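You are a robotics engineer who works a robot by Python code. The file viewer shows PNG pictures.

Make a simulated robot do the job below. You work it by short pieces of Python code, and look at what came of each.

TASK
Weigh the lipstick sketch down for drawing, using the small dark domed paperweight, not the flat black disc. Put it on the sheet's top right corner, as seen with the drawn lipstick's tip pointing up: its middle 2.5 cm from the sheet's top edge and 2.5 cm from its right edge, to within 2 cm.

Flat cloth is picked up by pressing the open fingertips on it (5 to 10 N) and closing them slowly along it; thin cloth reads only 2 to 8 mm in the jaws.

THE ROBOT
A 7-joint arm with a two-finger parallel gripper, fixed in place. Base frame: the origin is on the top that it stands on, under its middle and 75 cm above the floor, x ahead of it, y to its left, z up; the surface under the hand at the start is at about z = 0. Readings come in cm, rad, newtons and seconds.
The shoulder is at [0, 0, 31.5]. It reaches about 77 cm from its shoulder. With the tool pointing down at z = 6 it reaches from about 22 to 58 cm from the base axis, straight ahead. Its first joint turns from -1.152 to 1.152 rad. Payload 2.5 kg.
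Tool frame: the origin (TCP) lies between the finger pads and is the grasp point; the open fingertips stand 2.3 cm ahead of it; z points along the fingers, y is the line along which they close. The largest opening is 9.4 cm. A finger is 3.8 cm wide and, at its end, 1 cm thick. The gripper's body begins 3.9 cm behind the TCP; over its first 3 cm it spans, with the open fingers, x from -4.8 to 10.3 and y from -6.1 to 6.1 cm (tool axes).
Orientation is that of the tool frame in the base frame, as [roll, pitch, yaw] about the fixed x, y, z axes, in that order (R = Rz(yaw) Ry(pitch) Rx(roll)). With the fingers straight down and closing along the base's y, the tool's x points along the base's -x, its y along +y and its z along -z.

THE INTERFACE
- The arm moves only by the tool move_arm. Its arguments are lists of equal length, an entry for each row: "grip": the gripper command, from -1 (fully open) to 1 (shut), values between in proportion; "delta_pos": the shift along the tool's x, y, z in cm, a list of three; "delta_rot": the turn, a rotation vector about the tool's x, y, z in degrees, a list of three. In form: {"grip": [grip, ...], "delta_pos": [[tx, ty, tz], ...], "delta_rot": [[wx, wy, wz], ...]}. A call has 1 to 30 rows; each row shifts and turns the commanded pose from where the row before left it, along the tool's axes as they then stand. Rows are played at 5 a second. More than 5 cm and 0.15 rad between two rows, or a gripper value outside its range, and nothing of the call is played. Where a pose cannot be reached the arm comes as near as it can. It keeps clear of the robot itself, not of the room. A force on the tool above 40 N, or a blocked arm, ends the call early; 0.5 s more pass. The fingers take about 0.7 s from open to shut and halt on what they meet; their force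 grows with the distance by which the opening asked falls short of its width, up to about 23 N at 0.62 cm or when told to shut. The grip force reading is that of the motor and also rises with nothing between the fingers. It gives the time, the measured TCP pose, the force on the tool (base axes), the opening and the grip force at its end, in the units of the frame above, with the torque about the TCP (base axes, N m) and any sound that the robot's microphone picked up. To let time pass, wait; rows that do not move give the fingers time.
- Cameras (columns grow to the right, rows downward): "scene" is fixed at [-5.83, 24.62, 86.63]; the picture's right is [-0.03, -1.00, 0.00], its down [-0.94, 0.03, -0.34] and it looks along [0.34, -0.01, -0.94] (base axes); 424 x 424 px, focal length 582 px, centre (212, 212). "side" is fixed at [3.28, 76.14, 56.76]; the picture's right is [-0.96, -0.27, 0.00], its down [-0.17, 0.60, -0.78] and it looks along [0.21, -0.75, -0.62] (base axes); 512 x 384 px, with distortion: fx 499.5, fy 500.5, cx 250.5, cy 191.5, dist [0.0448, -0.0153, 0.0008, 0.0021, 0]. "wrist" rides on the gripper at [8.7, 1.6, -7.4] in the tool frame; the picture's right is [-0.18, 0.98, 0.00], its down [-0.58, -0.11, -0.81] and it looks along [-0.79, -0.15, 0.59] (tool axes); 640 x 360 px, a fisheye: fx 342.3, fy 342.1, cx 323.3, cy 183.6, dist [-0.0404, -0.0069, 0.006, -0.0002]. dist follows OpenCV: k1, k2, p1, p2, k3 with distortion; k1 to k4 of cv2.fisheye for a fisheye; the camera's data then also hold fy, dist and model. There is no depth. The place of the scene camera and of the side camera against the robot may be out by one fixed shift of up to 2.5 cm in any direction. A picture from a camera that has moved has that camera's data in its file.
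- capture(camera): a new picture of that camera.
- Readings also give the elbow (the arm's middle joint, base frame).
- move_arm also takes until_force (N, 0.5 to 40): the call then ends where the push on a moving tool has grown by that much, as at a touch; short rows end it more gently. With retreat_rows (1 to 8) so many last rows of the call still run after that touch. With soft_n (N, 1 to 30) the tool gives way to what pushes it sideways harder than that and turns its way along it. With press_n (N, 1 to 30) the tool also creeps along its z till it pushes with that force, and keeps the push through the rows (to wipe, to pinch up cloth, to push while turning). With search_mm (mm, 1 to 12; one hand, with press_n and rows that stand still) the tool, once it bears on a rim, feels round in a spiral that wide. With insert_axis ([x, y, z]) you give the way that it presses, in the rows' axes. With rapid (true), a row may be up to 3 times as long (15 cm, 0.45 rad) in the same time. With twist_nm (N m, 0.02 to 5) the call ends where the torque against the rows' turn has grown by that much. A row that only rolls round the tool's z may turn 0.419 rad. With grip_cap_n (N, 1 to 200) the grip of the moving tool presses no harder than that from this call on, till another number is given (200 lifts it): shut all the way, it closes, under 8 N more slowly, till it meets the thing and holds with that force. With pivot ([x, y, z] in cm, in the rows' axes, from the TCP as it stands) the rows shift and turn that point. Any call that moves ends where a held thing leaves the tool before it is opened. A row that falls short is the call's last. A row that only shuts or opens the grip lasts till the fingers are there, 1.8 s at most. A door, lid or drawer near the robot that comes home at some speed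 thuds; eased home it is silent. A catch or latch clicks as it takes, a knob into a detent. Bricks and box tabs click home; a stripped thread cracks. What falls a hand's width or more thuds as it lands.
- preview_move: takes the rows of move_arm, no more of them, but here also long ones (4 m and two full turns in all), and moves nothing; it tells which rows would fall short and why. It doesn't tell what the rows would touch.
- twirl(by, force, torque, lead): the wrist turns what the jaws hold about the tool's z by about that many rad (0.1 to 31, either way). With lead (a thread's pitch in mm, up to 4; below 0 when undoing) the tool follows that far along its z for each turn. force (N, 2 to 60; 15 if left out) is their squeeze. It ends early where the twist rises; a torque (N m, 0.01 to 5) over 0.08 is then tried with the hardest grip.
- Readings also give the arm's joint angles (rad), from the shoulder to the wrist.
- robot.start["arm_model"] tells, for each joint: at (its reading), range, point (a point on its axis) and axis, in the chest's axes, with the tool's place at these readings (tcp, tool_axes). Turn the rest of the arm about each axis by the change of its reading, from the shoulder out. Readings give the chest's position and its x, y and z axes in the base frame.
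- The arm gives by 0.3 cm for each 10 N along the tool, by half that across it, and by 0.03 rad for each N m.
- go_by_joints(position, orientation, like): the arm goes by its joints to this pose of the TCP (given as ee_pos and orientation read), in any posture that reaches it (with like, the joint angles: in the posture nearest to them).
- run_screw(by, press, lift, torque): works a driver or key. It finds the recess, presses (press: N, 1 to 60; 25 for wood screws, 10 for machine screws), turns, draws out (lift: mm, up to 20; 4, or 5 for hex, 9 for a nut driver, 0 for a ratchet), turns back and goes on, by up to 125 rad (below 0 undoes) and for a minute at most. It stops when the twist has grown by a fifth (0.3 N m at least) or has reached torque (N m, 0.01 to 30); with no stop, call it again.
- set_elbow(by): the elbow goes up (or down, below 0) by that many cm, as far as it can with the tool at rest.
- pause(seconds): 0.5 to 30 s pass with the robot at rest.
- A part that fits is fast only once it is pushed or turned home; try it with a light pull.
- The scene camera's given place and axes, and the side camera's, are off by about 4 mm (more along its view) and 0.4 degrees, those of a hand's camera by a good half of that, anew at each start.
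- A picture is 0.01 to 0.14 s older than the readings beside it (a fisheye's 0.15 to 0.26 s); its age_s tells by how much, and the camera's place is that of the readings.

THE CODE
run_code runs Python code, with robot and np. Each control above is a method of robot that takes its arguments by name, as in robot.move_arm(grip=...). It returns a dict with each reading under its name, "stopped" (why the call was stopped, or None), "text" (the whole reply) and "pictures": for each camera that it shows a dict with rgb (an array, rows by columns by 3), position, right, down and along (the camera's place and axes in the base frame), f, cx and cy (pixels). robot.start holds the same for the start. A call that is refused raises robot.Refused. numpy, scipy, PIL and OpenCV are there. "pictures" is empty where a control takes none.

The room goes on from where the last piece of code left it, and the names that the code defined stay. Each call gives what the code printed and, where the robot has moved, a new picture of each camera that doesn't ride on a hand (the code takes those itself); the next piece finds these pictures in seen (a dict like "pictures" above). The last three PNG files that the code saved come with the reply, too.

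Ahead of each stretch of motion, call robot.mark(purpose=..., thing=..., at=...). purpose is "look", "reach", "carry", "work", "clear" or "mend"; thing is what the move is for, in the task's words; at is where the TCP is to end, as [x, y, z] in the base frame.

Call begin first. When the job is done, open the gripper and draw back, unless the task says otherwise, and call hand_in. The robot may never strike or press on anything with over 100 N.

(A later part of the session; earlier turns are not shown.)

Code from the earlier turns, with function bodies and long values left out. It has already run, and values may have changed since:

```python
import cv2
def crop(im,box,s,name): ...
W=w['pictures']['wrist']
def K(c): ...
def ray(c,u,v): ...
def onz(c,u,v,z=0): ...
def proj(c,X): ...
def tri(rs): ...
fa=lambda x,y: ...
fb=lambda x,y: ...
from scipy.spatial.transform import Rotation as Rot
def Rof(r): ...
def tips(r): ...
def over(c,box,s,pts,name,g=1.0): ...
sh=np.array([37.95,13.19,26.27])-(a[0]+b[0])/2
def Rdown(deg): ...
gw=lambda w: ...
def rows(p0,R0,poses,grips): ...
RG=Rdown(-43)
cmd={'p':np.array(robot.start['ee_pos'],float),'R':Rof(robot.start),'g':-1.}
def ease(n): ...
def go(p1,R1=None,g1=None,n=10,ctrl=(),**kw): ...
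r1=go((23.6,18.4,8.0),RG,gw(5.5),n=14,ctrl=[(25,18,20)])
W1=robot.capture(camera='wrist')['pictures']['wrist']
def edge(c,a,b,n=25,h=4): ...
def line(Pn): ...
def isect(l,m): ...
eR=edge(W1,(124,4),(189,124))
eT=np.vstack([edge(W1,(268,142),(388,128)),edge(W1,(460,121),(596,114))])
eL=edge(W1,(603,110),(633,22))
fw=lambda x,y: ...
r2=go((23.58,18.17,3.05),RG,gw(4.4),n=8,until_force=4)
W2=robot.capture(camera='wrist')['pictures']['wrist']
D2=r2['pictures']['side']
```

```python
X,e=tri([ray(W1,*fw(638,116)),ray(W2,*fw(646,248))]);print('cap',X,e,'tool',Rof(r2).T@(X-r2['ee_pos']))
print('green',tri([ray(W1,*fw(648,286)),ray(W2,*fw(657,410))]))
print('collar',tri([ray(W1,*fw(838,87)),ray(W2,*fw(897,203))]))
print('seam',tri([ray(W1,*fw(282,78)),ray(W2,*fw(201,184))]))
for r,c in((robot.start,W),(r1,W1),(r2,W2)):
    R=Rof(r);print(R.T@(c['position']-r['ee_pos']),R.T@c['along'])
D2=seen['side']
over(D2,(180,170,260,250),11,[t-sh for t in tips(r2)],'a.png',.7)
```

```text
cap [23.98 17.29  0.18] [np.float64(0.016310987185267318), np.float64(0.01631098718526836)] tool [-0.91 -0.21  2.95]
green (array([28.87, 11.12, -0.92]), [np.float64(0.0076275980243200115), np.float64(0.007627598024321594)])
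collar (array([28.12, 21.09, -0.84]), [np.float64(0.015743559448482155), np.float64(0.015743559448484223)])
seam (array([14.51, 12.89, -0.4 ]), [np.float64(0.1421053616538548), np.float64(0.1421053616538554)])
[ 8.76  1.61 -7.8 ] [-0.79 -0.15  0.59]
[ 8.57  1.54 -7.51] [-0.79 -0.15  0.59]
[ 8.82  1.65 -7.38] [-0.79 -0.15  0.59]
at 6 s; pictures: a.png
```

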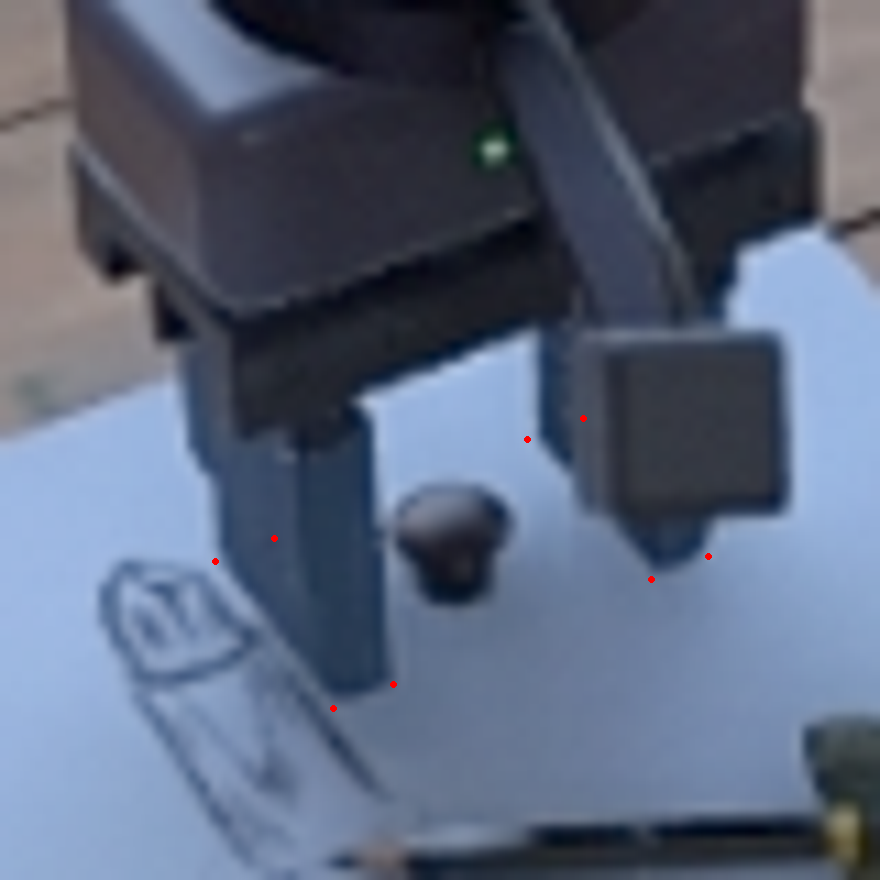

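```python
eR2=edge(W2,(62,27),(174,189));eT2=np.vstack([edge(W2,(274,204),(386,193)),edge(W2,(466,184),(628,165))])
for z in(-.5,0,.25,.5):
    L=[line(np.array([onz(W2,*p,z)[:2] for p in e])) for e in(eR2,eT2)]
    TR=isect(L[0],L[1]);TL=onz(W2,*fw(1271,328),z)[:2]
    kc=onz(W2,*fw(646,248),z+1.15)
    print(z,'TR',TR,'len',np.linalg.norm(TL-TR),'collar-TR',np.linalg.norm(onz(W2,*fw(897,203),z)[:2]-TR),'knob',kc,np.linalg.norm(onz(W2,*fw(596,248),z+1.15)-onz(W2,*fw(696,248),z+1.15)),kc[:2]-TR)
print('collar-TR W1',np.linalg.norm(onz(W1,*fw(838,87),.45)[:2]-[21.89,6.89]))
for z in(.4,.8,1.2):
    q=[onz(W2,*fw(*p),z) for p in((492,170),(549,298),(754,129),(766,272),(372,197),(443,318),(897,118),(884,258))]
    print(z,'gap',np.linalg.norm(q[0]-q[2]),'open gap',np.linalg.norm(q[4]-q[6]),np.linalg.norm(q[5]-q[7]),'width',np.linalg.norm(q[0]-q[1]),np.linalg.norm(q[6]-q[7]),'centre',np.mean(q[4:],0))
```

```text
-0.5 TR [21.97  5.68] len 32.083638587591665 collar-TR 16.614718325246113 knob [23.7  17.64  0.65] 1.9928769898327838 [ 1.73 11.96]
0 TR [21.8   6.56] len 30.63582096179782 collar-TR 15.864956667969672 knob [23.42 18.02  1.15] 1.8925307164273102 [ 1.62 11.46]
0.25 TR [21.72  7.  ] len 29.91191214890089 collar-TR 15.49007583933144 knob [23.29 18.21  1.4 ] 1.8423575797245673 [ 1.57 11.21]
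0.5 TR [21.63  7.45] len 29.188003336003966 collar-TR 15.115195010693215 knob [23.15 18.41  1.65] 1.7921844430218292 [ 1.52 10.96]
collar-TR W1 15.52198456713621
0.4 gap 4.861282293632961 open gap 10.149326274198078 10.096383340563618 width 3.671977416365041 3.6271394605615184 centre [23.3  17.92  0.4 ]
0.8 gap 4.670269236908678 open gap 9.75053152865002 9.699668867456992 width 3.52769539607565 3.4846192460011407 centre [23.1  18.21  0.8 ]
1.2 gap 4.4792561801844 open gap 9.351736783101963 9.302954394350367 width 3.38341337578626 3.3420990314407675 centre [22.9 18.5  1.2]
at 6 s; pictures: none, as the robot has not moved
```

```python
robot.mark(purpose='reach',thing='small dark domed paperweight',at=[23.65,18.2,2.75])
r3=go((23.66,18.2,2.75),RG,gw(3.2),n=2,until_force=3)
if not r3['stopped']:
    r4=robot.move_arm(grip=[1,1],delta_pos=[[0,0,0]]*2,delta_rot=[[0,0,0]]*2,grip_cap_n=10);cmd['g']=1.
    print(r4['text'])
W3=robot.capture(camera='wrist')['pictures']['wrist']
over(W3,(0,0,640,360),2,[],'c.png',.8)
over(robot.capture(camera='side')['pictures']['side'],(180,170,260,250),11,[],'a.png',.7)
```

```text
t: 6.8
ee_pos: [23.6, 18.2, 2.81]
orientation: [3.138, -0.006, 2.389]
contact_force: [0.3, 0.0, -0.5]
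torque: [0.0, -0.01, 0.01]
gripper_width: 3.16
gripper_force: 0.1
joint angles: [-0.66, 0.836, -0.009, 2.208, 0.103, 0.094, 1.306]
elbow: [18.96, 14.84, 49.52]
joints allow a turn about the tool's z of: [2.793, -5.585]
chest position: [-0.03, 0.01, 31.52]
chest axes: [[1.0, 0.0, 0.0], [0.0, 1.0, 0.0], [0.0, 0.0, 1.0]]
t: 8.1
ee_pos: [23.6, 18.21, 2.82]
orientation: [-3.14, 0.001, 2.389]
contact_force: [0.4, 0.1, -0.7]
mean force: [-0.12, 0.01, 0.19]
torque: [-0.01, 0.04, -0.02]
gripper_width: 1.82
gripper_force: 8.9
joint angles: [-0.67, 0.836, -0.016, 2.206, 0.105, 0.101, 1.309]
elbow: [18.99, 15.04, 49.68]
joints allow a turn about the tool's z of: [2.793, -5.585]
chest position: [-0.03, 0.01, 31.52]
chest axes: [[1.0, 0.0, 0.0], [0.0, 1.0, 0.0], [0.0, 0.0, 1.0]]
at 8 s; pictures: scene, side, c.png, a.png
```

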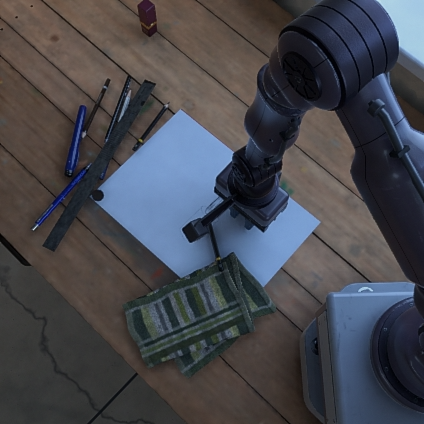

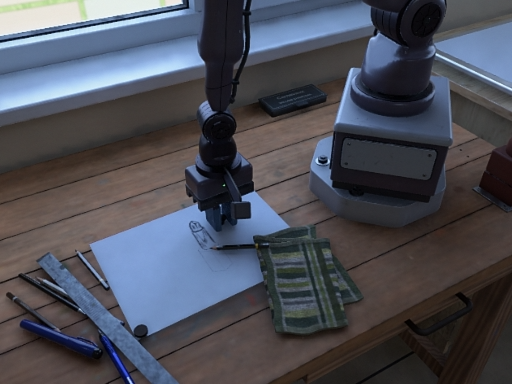

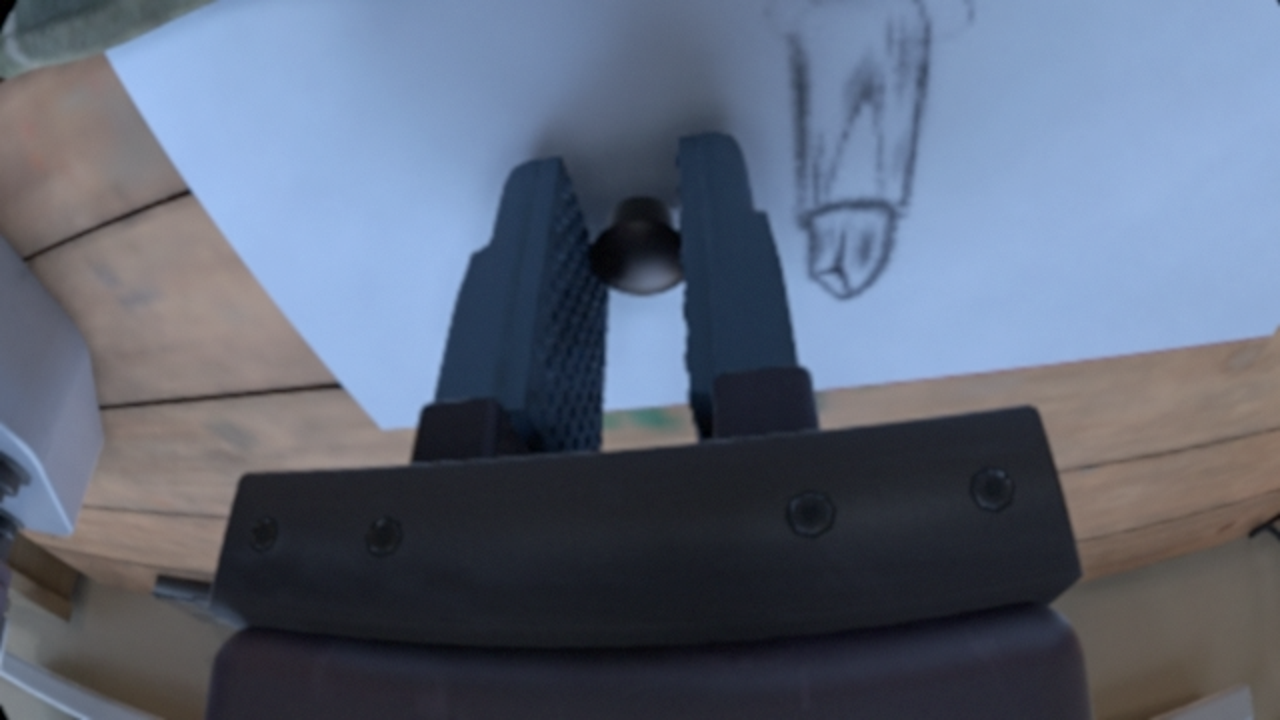

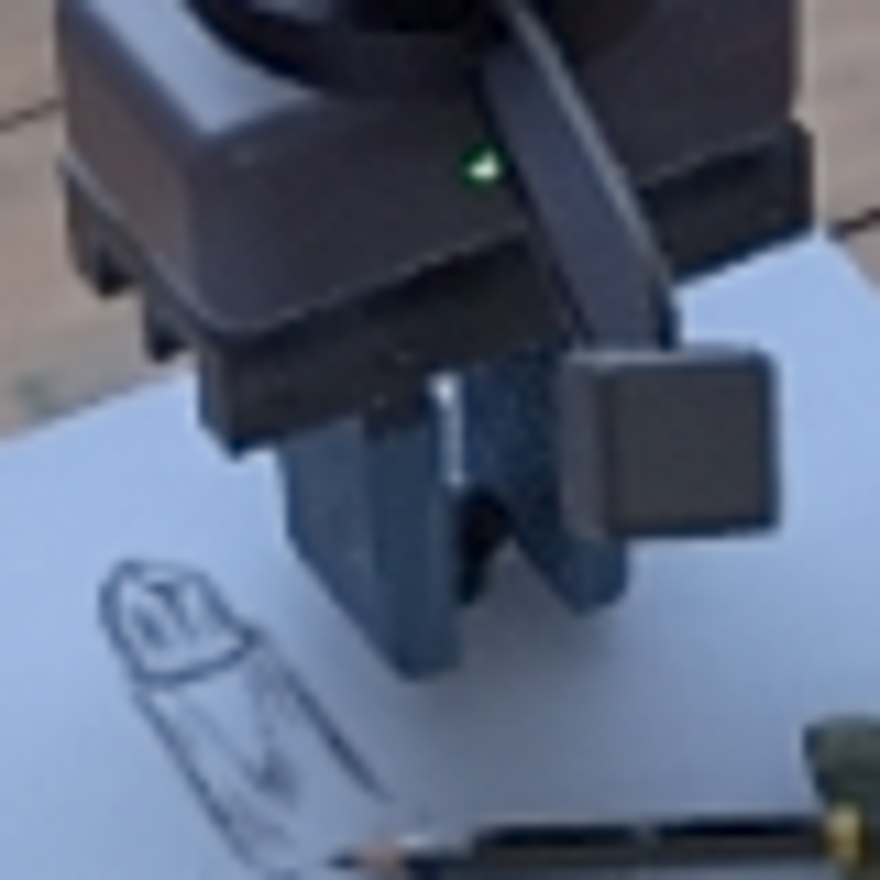

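```python
tg=np.array([22.0,10.6,2.75])
robot.mark(purpose='carry',thing='small dark domed paperweight',at=tg.tolist())
r5=go(tg+[0,0,1.2],RG,1,n=11,ctrl=[(23.66,18.2,7.0),(22.0,10.6,7.0)])
W4=robot.capture(camera='wrist')['pictures']['wrist']
over(W4,(0,0,640,360),2,[],'c.png',.8)
over(robot.capture(camera='side')['pictures']['side'],(195,150,275,230),11,[],'a.png',.7)
```

```text
t: 10.5
ee_pos: [21.87, 10.6, 3.99]
orientation: [-3.14, 0.001, 2.389]
contact_force: [0.3, -1.0, 0.4]
torque: [0.01, 0.0, 0.01]
gripper_width: 1.82
gripper_force: 9.5
joint angles: [-0.449, 0.766, 0.0, 2.416, 0.03, -0.038, 1.169]
elbow: [20.5, 9.74, 51.28]
joints allow a turn about the tool's z of: [3.316, -5.76]
chest position: [-0.03, 0.01, 31.52]
chest axes: [[1.0, 0.0, 0.0], [0.0, 1.0, 0.0], [0.0, 0.0, 1.0]]
at 11 s; pictures: scene, side, c.png, a.png
```

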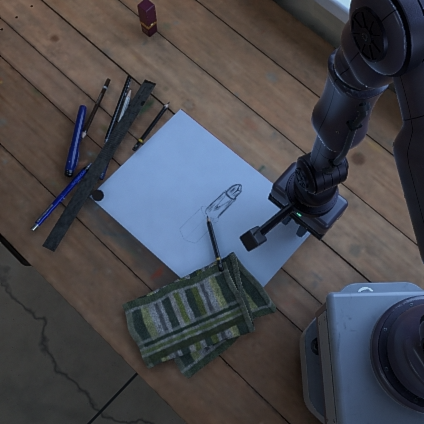

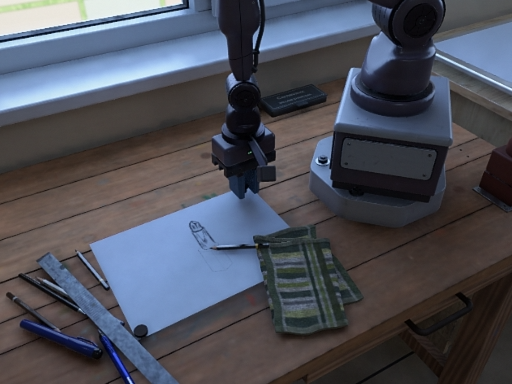

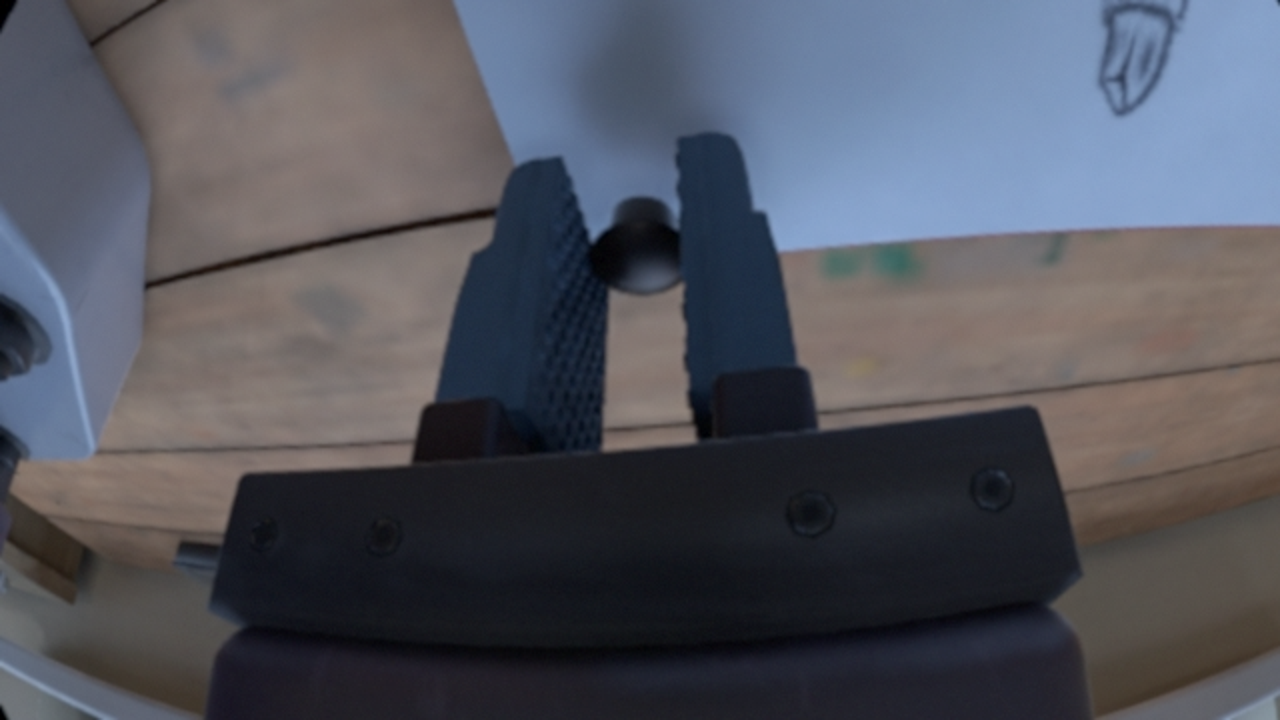

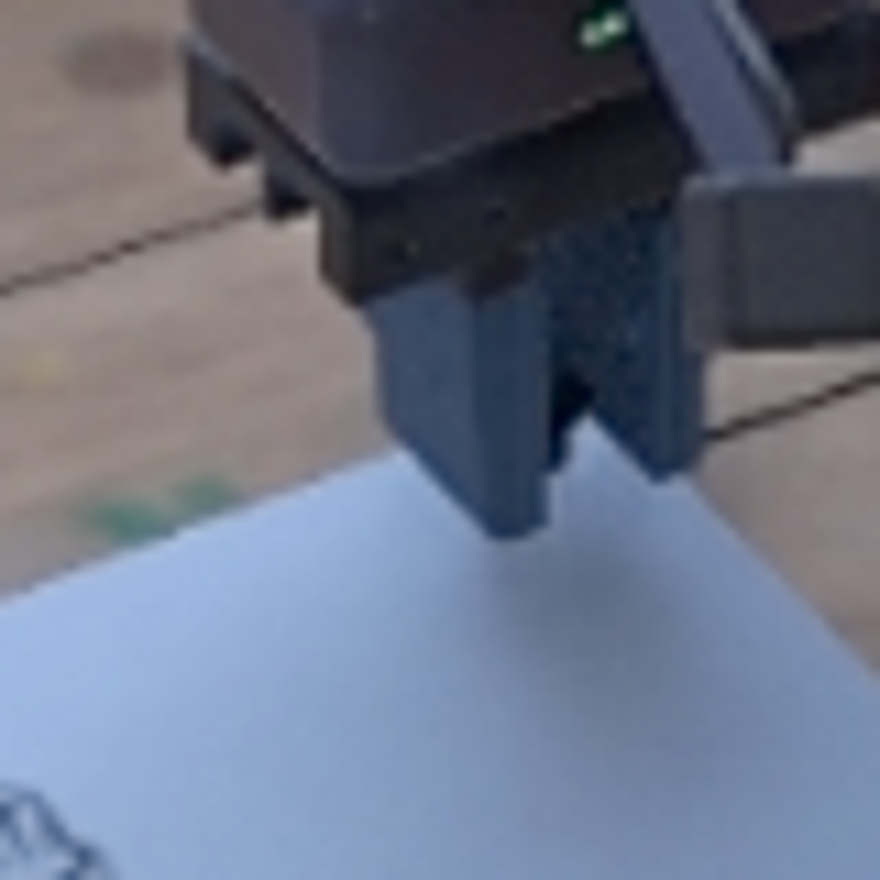

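```python
eR4=edge(W4,(228,3),(254,78));eT4=edge(W4,(395,125),(630,113))
def dist(p,l): 
    d=p-l[0];return abs(d[0]*l[1][1]-d[1]*l[1][0])
k3=onz(W3,*fw(641,259),1.35);dk=np.linalg.norm(k3-W3['position'])
o,d=ray(W4,*fw(641,259));k4=o+dk*d;print(k3,k4,W3['position'],W4['position'])
for z in(-.5,-.25,0,.25,.5):
    L=[line(np.array([onz(W4,*p,z)[:2] for p in e])) for e in(eR4,eT4)]
    TR=isect(*L)
    print(z,'right',dist(k4[:2],L[0]),'top',dist(k4[:2],L[1]),'tip-TR',np.linalg.norm(onz(W4,*fw(1121,114),z)[:2]-TR),'| W3 tip-TR',np.linalg.norm(onz(W3,*fw(845,298),z)-onz(W3,*fw(382,430),z)))
```

```text
[23.53 18.06  1.35] [21.73 10.45  2.6 ] [18.41 25.23 10.27] [16.63 17.63 11.53]
-0.5 right 2.756534670210202 top 3.2971076591454094 tip-TR 14.8152938971378 | W3 tip-TR 14.841600017775429
-0.25 right 2.6641800788494314 top 3.0488889247340496 tip-TR 14.507411646573834 | W3 tip-TR 14.497087482543872
0 right 2.5718254874886664 top 2.800670190322709 tip-TR 14.199529396009877 | W3 tip-TR 14.152574947312317
0.25 right 2.4794708961278955 top 2.5524514559113682 tip-TR 13.891647145445914 | W3 tip-TR 13.808062412080764
0.5 right 2.387116304767124 top 2.304232721500023 tip-TR 13.583764894881954 | W3 tip-TR 13.463549876849203
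at 11 s; pictures: none, as the robot has not moved
```

```python
robot.mark(purpose='carry',thing='small dark domed paperweight',at=tg.tolist())
r6=go(tg+[0,0,-0.2],RG,1,n=8,until_force=2.5)
W5=robot.capture(camera='wrist')['pictures']['wrist']
over(W5,(0,0,640,360),2,[],'c.png',.8)
```

```text
t: 12.7
ee_pos: [21.91, 10.56, 2.91]
orientation: [-3.14, 0.001, 2.389]
contact_force: [0.4, -0.6, 0.7]
torque: [0.01, 0.01, 0.01]
gripper_width: 1.82
gripper_force: 9.2
joint angles: [-0.447, 0.815, 0.002, 2.395, 0.033, -0.066, 1.168]
elbow: [21.13, 10.28, 50.06]
joints allow a turn about the tool's z of: [3.316, -5.76]
chest position: [-0.03, 0.01, 31.52]
chest axes: [[1.0, 0.0, 0.0], [0.0, 1.0, 0.0], [0.0, 0.0, 1.0]]
stopped in row 8: the force on the tool changed by as much as was asked; the commanded pose now lies on the row's line, as far along as the tool got
at 13 s; pictures: scene, side, c.png
```

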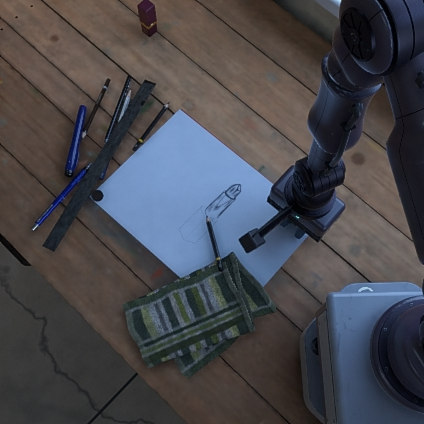

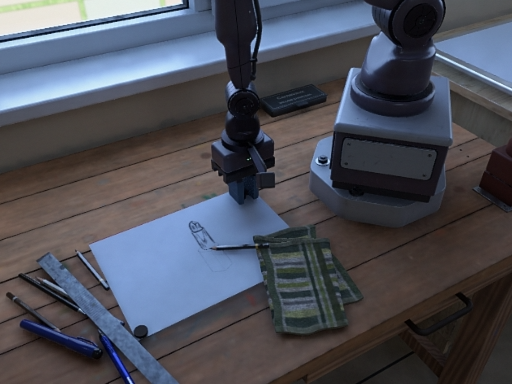

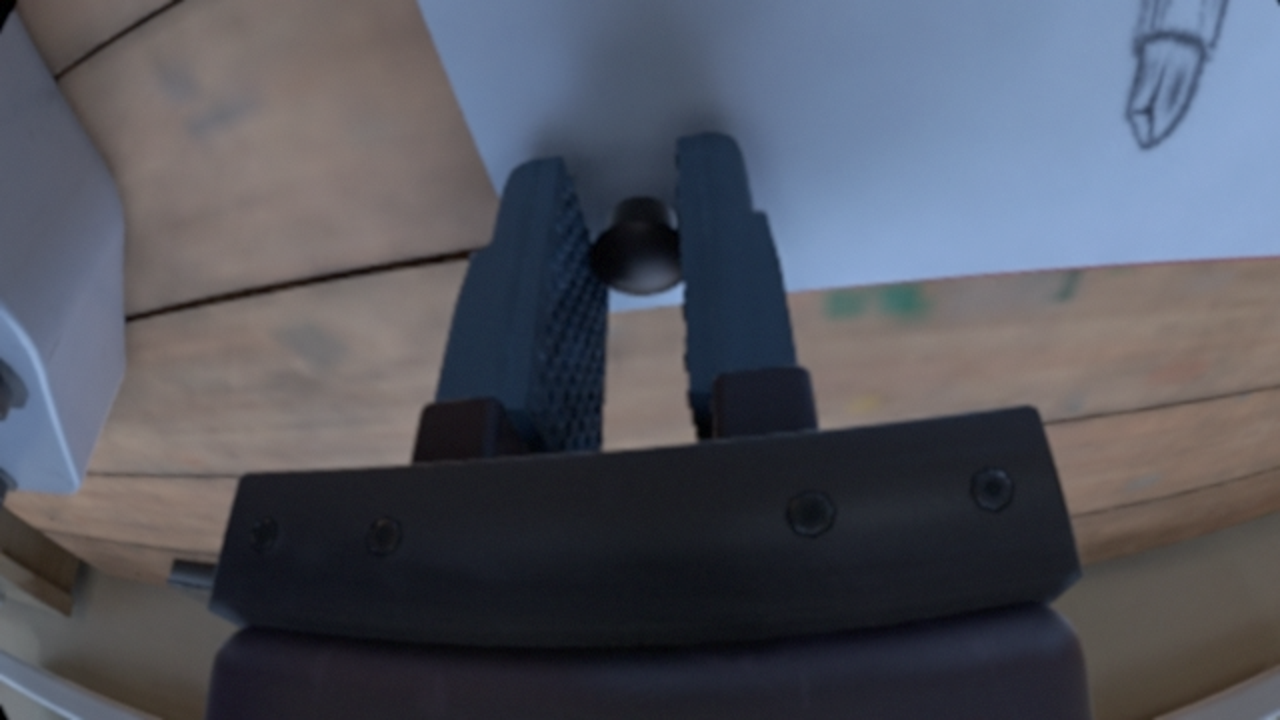

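```python
robot.mark(purpose='clear',thing='small dark domed paperweight',at=[26,11,16])
r7=robot.move_arm(grip=[gw(4.6)],delta_pos=[[0,0,0]],delta_rot=[[0,0,0]]);cmd['g']=gw(4.6)
print(r7['gripper_width'],r7['stopped'])
if r7['gripper_width']>3.5:
    r8=go((26,11,16),RG,-1,n=9,ctrl=[cmd['p']+[0,0,8]])
S9=robot.capture(camera='scene')['pictures']['scene'];D9=robot.capture(camera='side')['pictures']['side']
over(S9,(70,90,340,360),4,[],'a.png',.9)
over(D9,(195,150,275,230),11,[],'b.png',.8)
```

```text
4.64 None
t: 15.3
ee_pos: [26.02, 10.93, 16.03]
orientation: [-3.141, 0.001, 2.389]
contact_force: [1.0, 0.2, -0.7]
torque: [-0.01, 0.02, 0.0]
gripper_width: 9.25
gripper_force: 0.0
joint angles: [-0.428, 0.346, -0.033, 2.349, 0.026, 0.449, 1.126]
elbow: [11.56, 5.27, 58.73]
joints allow a turn about the tool's z of: [2.443, -5.236]
chest position: [-0.03, 0.01, 31.52]
chest axes: [[1.0, 0.0, 0.0], [0.0, 1.0, 0.0], [0.0, 0.0, 1.0]]
at 15 s; pictures: scene, side, a.png, b.png
```

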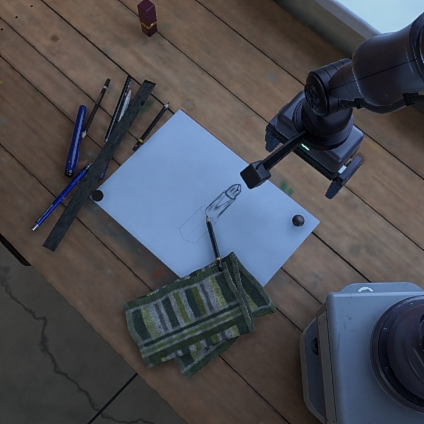

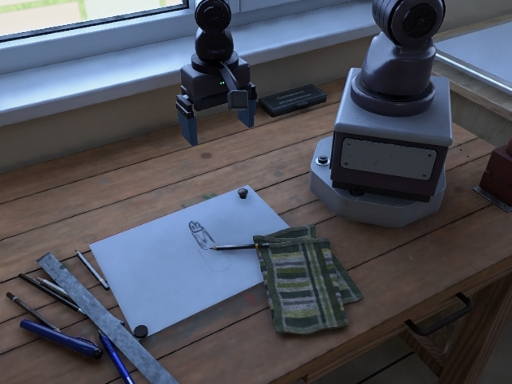

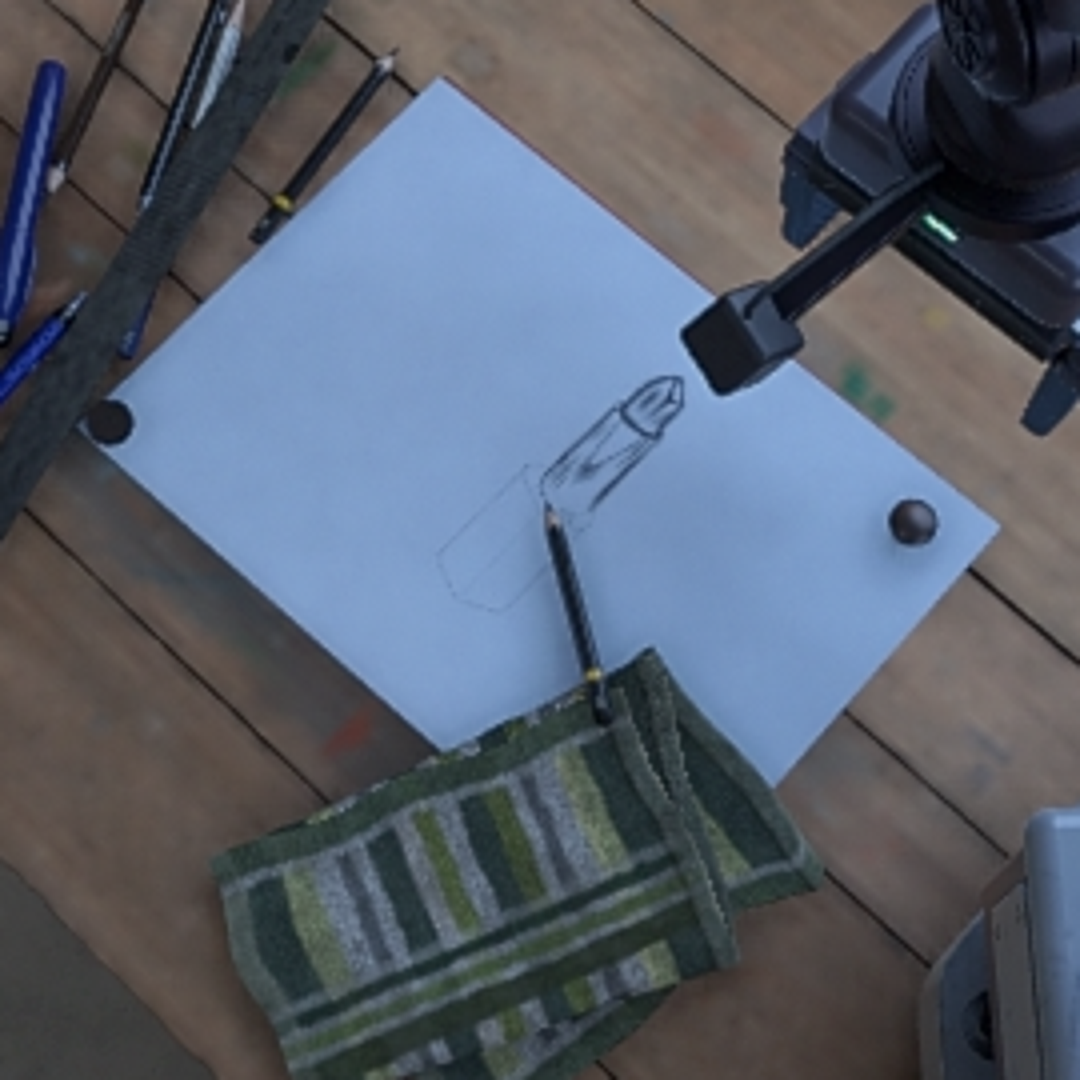

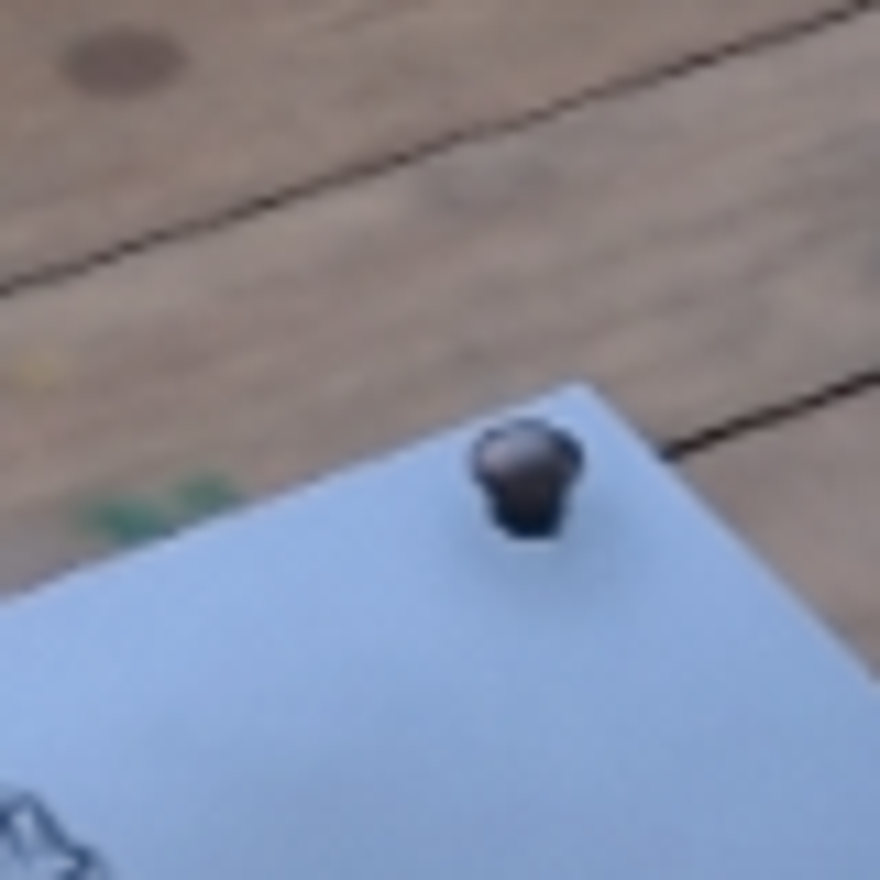

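```python
X,e=tri([ray(S9,*fa(913,522)),ray(D9,195+526/11-.5,150+461/11-.5)])
c=[onz(S9,*fa(*q),1.12)[:2] for q in((441,76),(1000,527),(777,786))]
print(X,e,'top',dist(X[:2],line(np.array(c[:2]))),'right',dist(X[:2],line(np.array(c[1:]))),'sheet moved',c[1]-[22.78,6.95])
```

```text
[22.79 10.56  2.2 ] [np.float64(0.020886430004537167), np.float64(0.02088643000453782)] top 2.468624355138612 right 2.559789900703823 sheet moved [0.04 0.07]
at 15 s; pictures: none, as the robot has not moved
```

Request:
hand_in()

```text
Handed in.
```

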